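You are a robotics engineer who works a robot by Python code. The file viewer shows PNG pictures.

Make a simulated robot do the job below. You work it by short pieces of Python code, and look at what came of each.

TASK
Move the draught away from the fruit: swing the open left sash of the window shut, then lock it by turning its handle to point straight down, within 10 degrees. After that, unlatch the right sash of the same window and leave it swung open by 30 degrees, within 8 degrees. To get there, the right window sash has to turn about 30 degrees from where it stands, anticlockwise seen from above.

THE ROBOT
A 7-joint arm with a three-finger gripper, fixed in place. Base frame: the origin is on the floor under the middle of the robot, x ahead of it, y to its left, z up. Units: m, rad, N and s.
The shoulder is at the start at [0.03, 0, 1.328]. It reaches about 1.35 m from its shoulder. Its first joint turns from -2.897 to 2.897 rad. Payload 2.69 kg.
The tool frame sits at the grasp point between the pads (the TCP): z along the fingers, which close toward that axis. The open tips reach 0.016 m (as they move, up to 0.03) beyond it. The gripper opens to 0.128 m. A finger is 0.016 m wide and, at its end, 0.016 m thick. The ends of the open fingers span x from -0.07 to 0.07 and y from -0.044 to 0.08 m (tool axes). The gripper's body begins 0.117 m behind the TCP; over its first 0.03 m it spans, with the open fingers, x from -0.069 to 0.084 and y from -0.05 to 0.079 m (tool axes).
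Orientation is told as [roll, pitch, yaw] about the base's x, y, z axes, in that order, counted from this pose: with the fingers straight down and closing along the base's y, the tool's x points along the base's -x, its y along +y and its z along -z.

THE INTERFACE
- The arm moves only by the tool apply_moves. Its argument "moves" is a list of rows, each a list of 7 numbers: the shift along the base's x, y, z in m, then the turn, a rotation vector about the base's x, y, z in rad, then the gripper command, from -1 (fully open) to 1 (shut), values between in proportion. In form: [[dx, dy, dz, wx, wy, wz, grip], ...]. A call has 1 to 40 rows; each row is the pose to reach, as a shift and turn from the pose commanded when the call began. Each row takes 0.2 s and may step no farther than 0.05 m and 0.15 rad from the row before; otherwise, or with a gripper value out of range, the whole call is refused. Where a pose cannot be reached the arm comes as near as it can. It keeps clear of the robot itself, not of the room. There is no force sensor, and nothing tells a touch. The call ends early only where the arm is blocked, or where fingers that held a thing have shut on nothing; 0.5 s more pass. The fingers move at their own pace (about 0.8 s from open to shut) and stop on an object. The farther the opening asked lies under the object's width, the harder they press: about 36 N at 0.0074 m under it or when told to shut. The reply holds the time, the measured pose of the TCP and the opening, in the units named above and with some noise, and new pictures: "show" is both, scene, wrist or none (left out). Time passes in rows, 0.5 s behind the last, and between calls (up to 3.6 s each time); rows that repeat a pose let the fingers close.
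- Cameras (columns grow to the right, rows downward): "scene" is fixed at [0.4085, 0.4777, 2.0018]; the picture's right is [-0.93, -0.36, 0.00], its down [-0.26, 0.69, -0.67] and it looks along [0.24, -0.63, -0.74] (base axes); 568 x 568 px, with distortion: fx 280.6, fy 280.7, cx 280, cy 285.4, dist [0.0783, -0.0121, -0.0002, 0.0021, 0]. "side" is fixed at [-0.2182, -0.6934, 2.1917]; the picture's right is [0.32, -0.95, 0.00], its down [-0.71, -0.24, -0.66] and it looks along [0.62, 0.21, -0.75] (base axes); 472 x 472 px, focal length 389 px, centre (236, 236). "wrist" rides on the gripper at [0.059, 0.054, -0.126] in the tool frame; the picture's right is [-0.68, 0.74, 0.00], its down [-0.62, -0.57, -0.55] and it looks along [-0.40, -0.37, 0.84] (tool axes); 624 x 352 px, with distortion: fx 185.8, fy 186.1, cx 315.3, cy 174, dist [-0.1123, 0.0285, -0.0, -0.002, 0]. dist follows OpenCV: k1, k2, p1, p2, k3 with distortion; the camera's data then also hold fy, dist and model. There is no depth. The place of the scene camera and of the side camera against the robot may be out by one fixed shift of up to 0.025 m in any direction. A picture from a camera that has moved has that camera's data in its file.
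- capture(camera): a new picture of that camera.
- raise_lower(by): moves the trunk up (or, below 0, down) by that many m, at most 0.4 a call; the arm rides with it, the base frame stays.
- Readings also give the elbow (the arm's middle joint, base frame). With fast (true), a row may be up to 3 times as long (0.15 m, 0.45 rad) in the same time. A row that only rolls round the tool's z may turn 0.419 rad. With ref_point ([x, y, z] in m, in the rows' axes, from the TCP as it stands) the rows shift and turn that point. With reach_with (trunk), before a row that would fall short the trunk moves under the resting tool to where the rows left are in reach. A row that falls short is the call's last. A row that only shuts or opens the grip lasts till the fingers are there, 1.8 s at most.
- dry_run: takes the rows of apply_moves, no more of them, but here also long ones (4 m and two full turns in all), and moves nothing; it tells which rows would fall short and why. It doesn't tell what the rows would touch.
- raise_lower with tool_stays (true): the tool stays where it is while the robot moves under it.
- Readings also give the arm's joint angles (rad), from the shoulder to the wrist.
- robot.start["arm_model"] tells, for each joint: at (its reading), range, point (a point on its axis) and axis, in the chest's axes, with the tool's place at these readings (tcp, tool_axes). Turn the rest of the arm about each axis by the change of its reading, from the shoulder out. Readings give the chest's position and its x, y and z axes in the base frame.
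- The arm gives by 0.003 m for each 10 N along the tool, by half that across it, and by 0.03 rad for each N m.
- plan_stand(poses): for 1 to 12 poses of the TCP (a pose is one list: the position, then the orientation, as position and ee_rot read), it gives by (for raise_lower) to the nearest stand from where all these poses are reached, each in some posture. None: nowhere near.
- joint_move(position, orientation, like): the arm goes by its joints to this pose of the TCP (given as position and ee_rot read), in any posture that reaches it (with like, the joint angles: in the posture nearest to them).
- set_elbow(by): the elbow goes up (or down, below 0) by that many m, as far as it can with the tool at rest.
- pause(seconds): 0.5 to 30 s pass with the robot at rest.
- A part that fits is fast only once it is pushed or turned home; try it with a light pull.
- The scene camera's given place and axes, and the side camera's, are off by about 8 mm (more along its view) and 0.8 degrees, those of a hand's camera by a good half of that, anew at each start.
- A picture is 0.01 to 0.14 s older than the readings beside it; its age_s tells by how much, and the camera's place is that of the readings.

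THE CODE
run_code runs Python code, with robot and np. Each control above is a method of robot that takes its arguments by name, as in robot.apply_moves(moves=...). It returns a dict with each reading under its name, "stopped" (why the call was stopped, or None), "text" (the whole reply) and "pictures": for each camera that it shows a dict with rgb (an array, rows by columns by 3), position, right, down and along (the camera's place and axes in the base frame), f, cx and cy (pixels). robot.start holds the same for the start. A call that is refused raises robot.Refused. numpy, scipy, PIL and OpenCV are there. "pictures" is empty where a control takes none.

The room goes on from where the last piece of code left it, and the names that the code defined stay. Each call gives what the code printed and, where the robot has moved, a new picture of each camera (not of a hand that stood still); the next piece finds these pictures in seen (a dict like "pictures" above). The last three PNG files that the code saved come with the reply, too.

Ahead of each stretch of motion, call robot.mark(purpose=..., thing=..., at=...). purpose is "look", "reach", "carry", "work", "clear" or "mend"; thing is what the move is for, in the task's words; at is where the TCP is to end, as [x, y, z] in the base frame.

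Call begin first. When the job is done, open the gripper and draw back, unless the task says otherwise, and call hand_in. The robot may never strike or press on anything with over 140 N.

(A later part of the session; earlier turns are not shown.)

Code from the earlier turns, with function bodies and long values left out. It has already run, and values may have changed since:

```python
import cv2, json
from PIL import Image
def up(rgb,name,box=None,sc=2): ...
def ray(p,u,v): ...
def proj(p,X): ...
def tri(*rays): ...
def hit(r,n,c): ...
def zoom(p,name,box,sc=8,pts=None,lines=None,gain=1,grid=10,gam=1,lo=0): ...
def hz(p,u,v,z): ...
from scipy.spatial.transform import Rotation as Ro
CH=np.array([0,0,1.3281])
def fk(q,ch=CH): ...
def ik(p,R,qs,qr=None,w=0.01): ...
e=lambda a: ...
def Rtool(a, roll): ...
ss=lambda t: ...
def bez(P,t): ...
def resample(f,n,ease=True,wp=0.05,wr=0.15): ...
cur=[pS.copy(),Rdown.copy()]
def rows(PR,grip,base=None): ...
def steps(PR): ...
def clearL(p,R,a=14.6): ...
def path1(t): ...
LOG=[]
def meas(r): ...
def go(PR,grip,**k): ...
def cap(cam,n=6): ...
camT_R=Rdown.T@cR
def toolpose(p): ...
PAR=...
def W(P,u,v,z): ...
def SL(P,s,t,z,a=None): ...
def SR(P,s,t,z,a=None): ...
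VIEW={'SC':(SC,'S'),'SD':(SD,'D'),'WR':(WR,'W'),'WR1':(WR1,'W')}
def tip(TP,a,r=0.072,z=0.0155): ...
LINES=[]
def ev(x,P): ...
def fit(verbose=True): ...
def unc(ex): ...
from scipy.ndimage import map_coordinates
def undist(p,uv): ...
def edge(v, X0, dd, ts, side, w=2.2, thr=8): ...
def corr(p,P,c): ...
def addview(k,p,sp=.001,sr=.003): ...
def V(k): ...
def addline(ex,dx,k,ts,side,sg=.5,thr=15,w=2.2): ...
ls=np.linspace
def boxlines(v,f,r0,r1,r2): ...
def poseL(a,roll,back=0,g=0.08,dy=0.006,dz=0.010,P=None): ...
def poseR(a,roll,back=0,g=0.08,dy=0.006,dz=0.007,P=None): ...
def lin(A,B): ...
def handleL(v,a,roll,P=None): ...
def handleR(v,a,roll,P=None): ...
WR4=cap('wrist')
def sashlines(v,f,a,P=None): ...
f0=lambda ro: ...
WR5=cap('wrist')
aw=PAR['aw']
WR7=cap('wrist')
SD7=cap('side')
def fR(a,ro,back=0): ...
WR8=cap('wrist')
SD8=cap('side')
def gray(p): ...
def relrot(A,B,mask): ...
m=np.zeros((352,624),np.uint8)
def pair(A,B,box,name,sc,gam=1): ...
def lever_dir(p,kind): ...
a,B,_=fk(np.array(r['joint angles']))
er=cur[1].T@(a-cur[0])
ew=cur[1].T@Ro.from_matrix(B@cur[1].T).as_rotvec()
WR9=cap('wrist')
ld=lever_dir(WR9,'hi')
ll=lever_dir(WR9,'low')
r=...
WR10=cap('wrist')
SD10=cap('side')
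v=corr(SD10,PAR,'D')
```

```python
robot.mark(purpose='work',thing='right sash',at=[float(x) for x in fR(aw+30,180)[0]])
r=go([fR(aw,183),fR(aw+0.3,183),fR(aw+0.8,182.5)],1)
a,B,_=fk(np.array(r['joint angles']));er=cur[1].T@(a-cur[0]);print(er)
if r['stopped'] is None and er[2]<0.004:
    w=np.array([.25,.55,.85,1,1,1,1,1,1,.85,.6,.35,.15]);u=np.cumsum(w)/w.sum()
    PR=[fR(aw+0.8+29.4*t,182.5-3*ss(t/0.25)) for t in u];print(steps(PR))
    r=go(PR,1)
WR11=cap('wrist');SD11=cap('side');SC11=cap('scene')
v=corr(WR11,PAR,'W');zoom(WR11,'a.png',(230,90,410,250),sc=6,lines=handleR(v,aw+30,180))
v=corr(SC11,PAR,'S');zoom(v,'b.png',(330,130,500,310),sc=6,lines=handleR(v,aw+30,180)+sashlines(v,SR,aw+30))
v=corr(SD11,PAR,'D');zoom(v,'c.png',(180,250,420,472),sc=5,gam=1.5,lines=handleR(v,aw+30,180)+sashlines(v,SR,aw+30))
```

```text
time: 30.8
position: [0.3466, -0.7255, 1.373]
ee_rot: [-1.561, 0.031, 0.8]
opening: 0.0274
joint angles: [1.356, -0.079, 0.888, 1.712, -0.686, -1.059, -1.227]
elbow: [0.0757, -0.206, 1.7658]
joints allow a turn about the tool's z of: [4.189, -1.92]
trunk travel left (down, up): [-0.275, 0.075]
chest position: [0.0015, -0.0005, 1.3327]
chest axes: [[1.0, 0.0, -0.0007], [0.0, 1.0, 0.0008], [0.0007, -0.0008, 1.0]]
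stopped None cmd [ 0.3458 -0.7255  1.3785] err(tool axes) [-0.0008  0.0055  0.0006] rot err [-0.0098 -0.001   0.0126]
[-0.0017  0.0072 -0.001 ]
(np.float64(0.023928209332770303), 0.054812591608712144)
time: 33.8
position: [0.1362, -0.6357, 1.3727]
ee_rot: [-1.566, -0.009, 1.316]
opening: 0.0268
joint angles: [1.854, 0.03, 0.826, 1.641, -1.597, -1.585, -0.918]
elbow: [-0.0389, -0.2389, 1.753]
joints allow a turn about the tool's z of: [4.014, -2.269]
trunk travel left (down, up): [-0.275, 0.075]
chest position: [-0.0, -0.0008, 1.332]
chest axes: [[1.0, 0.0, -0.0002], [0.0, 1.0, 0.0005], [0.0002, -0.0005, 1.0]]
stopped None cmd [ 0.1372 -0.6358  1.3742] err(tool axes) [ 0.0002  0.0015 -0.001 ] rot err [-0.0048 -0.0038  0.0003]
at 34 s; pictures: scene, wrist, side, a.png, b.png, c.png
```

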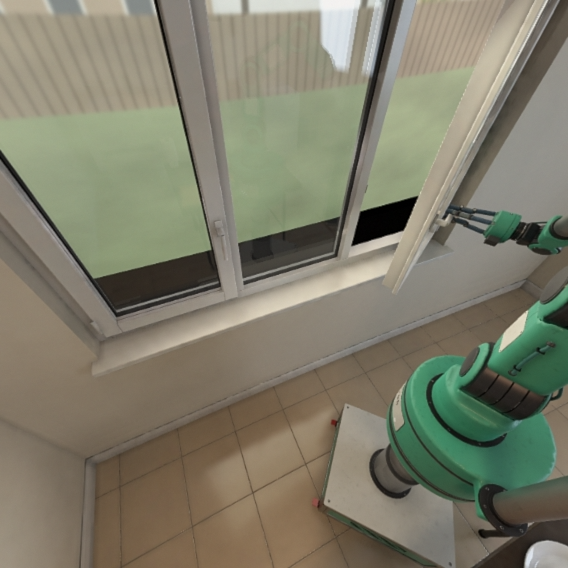

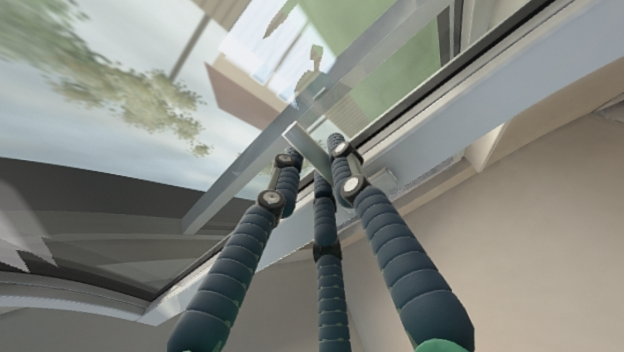

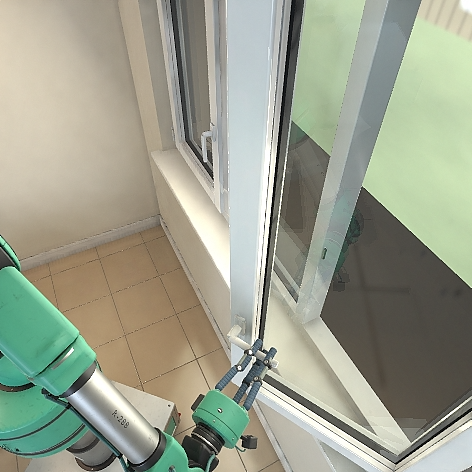

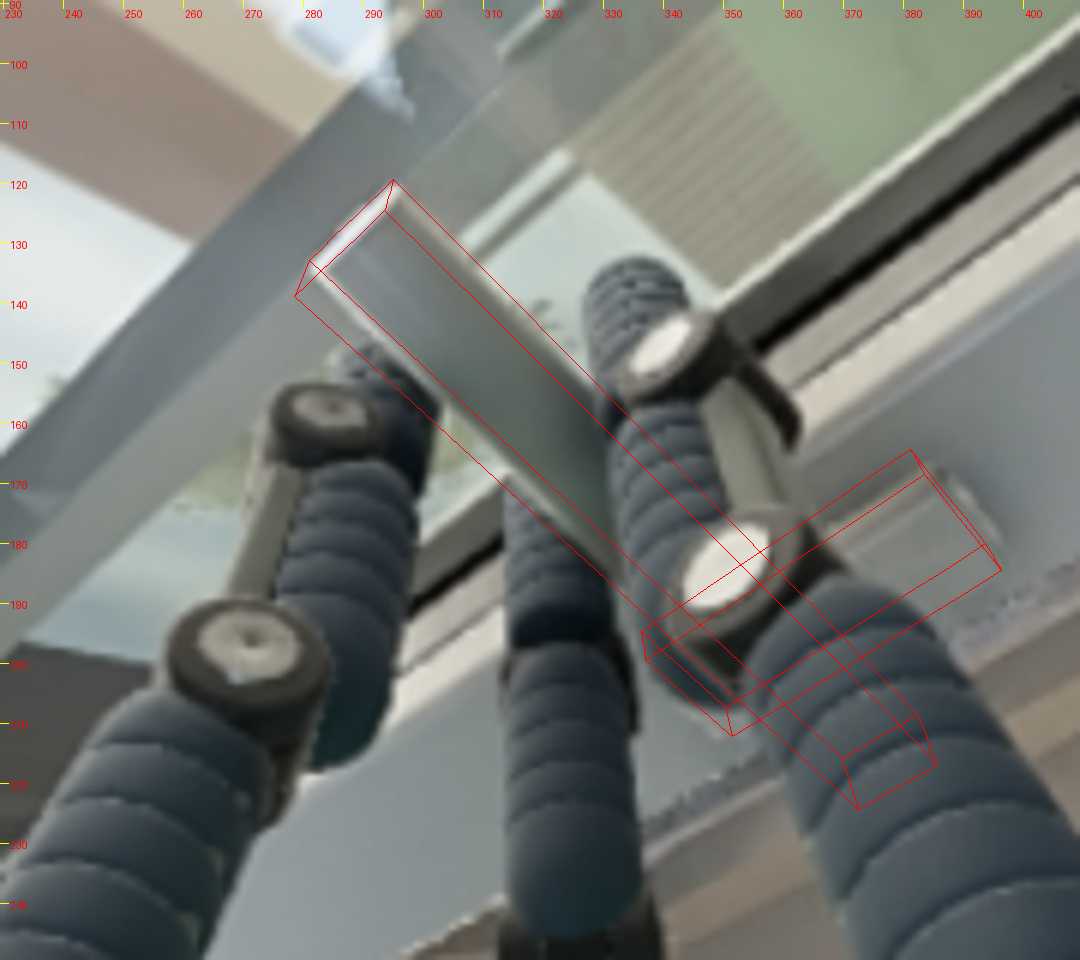

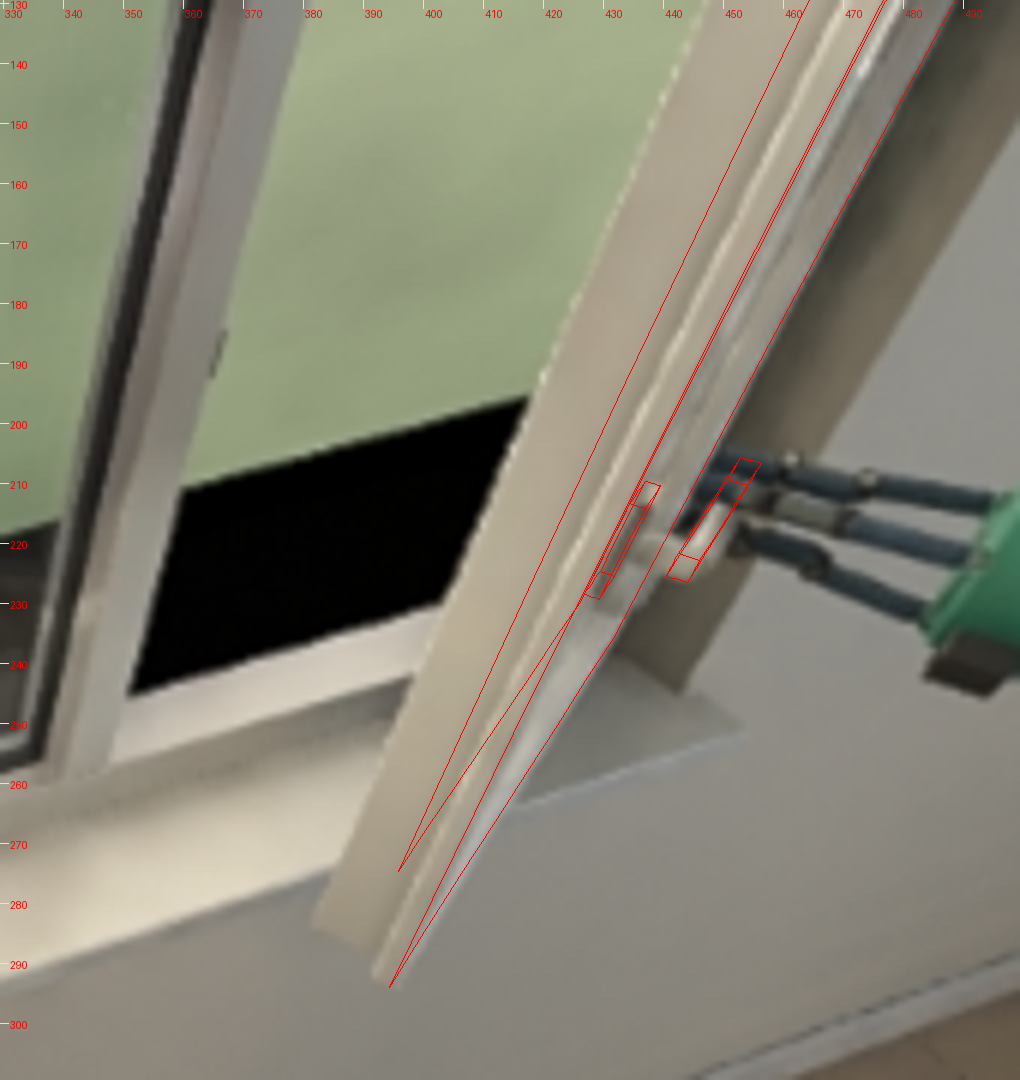

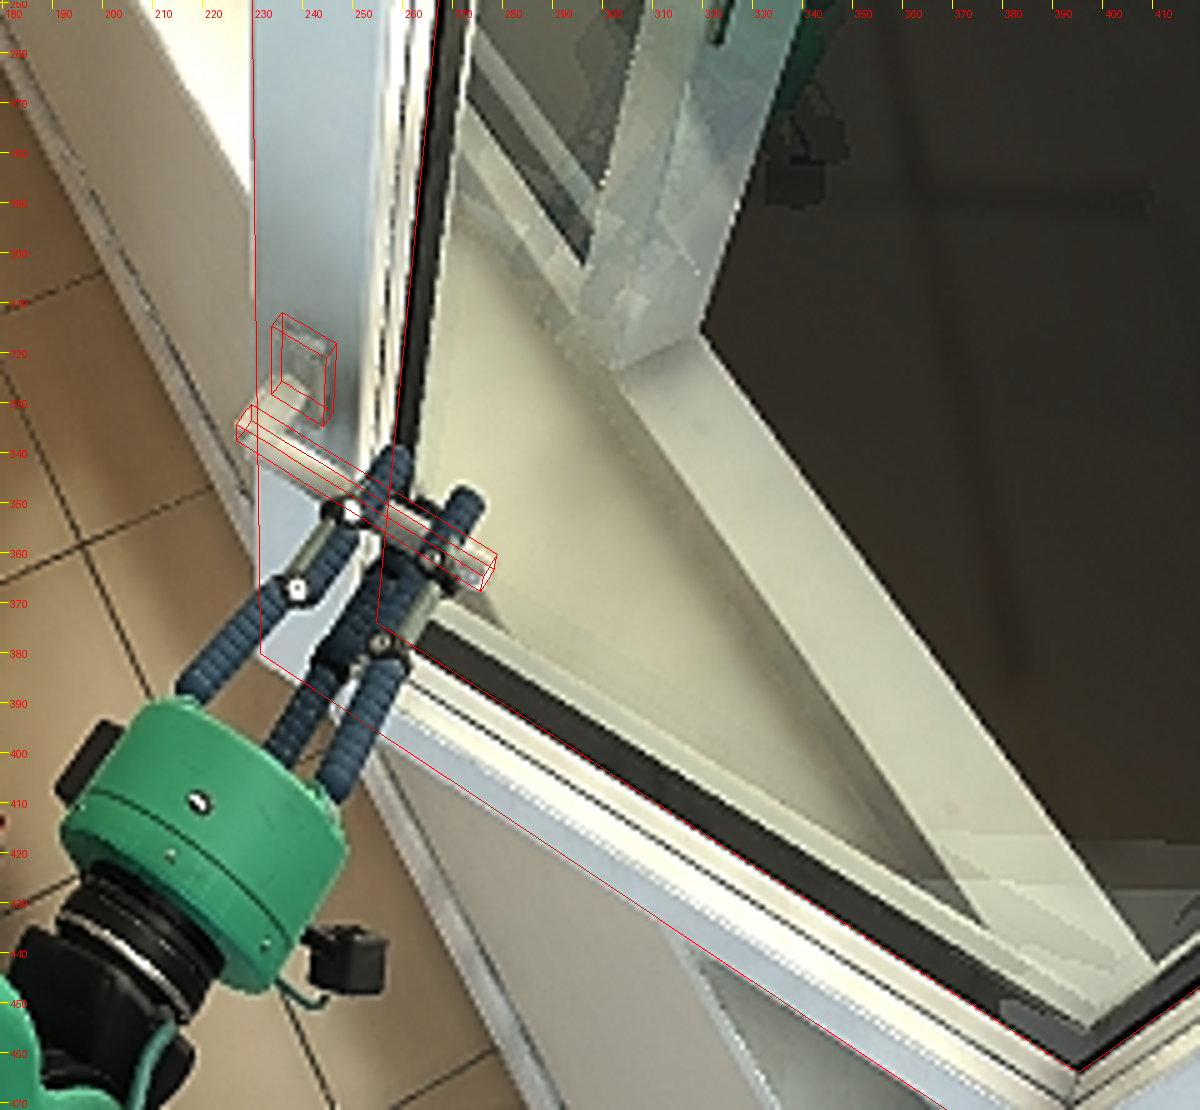

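```python
A=(cur[0].copy(),cur[1].copy());B=(cur[0]-0.15*cur[1][:,2],cur[1].copy())
PR=[A]+resample(lin(A,B),7);g=[-0.3,-0.4,-0.6,-0.8,-1,-1,-1,-1]
t=robot.dry_run(moves=rows(PR,g))['text'];print(t,steps(PR))
if t=='every row is in reach':
    robot.mark(purpose='clear',thing='handle of the right sash',at=[float(x) for x in B[0]])
    r=go(PR,g)
WR12=cap('wrist');SD12=cap('side');SC12=cap('scene')
VIEW['SC12']=(SC12,'S');VIEW['SD12']=(SD12,'D');PAR['aL3']=aw;PAR['aR']=aw+30
addline("SL(P,g2,tg,zg,aL3)","-e(aL3)",'SC12',ls(.02,.38,8),"-Zv")
addline("SL(P,g2,tg,zg,aL3)","-e(aL3)",'SD12',[.03,.07,.11,.26,.3,.33],"-Zv")
addline("SR(P,g2,tg,zg,aR)","e(aR)",'SD12',ls(.02,.38,8),"-Zv")
addline("SR(P,g1,tg,zg,aR)","Zv",'SD12',ls(.45,.95,8),"e(aR)")
print([len(L[3]) for L in LINES[-4:]])
F=fit(False);unc("np.array([aw-aL3,aR-aw])")
v=V('SC12');zoom(v,'a.png',(90,170,500,345),sc=3,lines=handleL(v,aw,90)+sashlines(v,SL,aw)+handleR(v,aw+30,180),grid=20)
v=V('SD12');zoom(v,'b.png',(165,105,245,220),sc=9,gam=1.5,lines=handleL(v,aw,90)+sashlines(v,SL,aw))
```

```text
every row is in reach (np.float64(0.03000000000000004), 0.0)
time: 36.5
position: [-0.0077, -0.5971, 1.3724]
ee_rot: [-1.568, -0.011, 1.312]
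opening: 0.1277
joint angles: [2.101, 0.072, 0.813, 1.595, -1.789, -1.735, -0.916]
elbow: [-0.1023, -0.2267, 1.7473]
joints allow a turn about the tool's z of: [4.014, -2.269]
trunk travel left (down, up): [-0.275, 0.075]
chest position: [-0.0001, -0.0004, 1.3315]
chest axes: [[1.0, 0.0, -0.0001], [0.0, 1.0, 0.0001], [0.0001, -0.0001, 1.0]]
stopped None cmd [-0.0078 -0.5975  1.3742] err(tool axes) [-0.0004  0.0018  0.    ] rot err [-0.0028  0.0002  0.0023]
[8, 6, 8, 8]
np.array([aw-aL3,aR-aw]) [ 0.013  30.3326] [0.1768 0.1593]
at 36 s; pictures: scene, wrist, side, a.png, b.png
```

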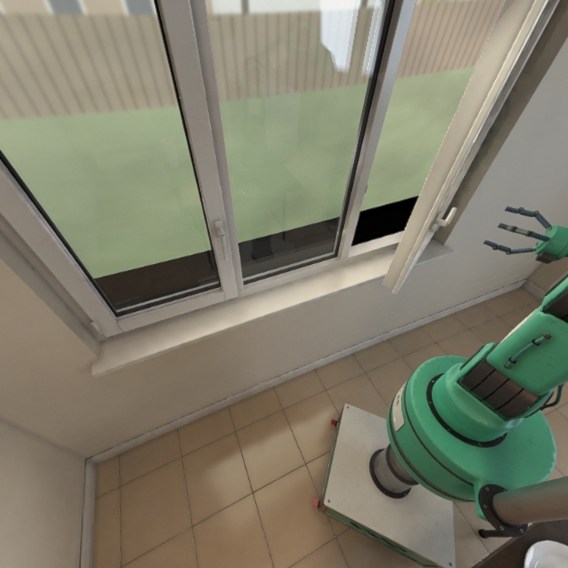

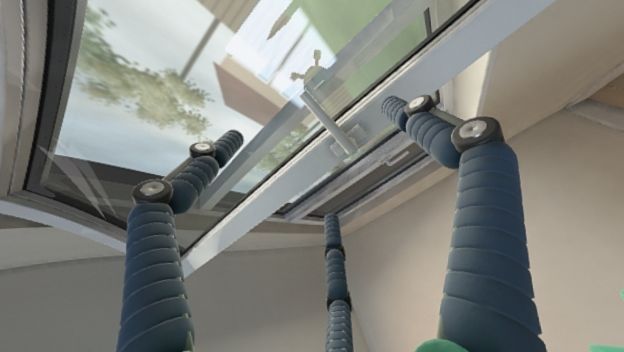

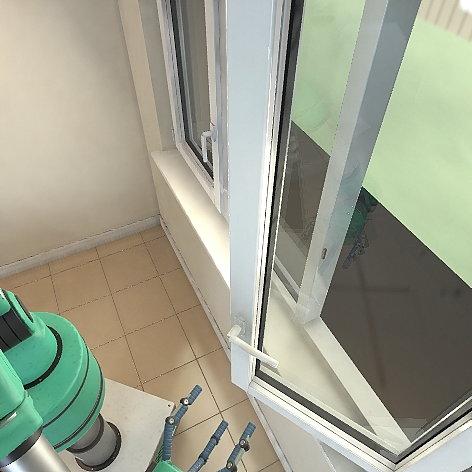

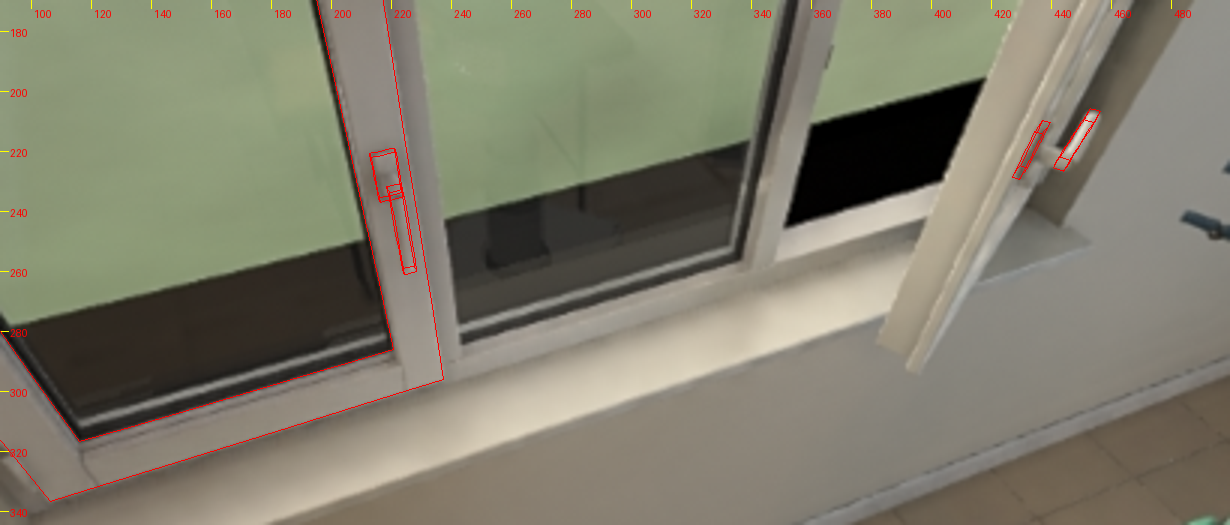

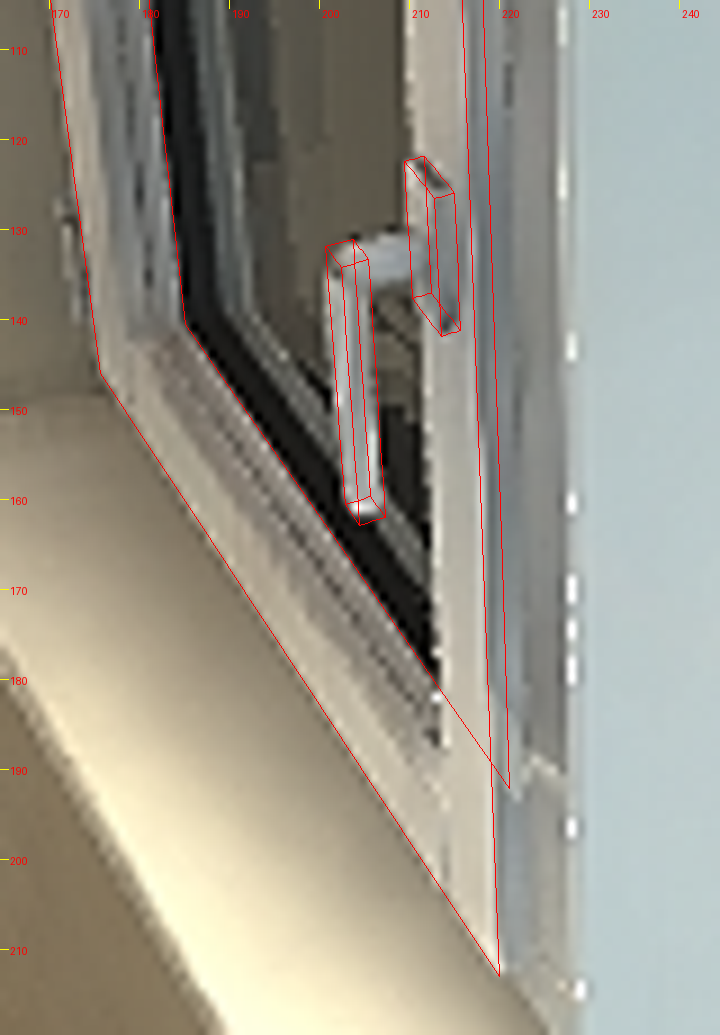

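Request:
hand_in()

```text
Handed in.
```

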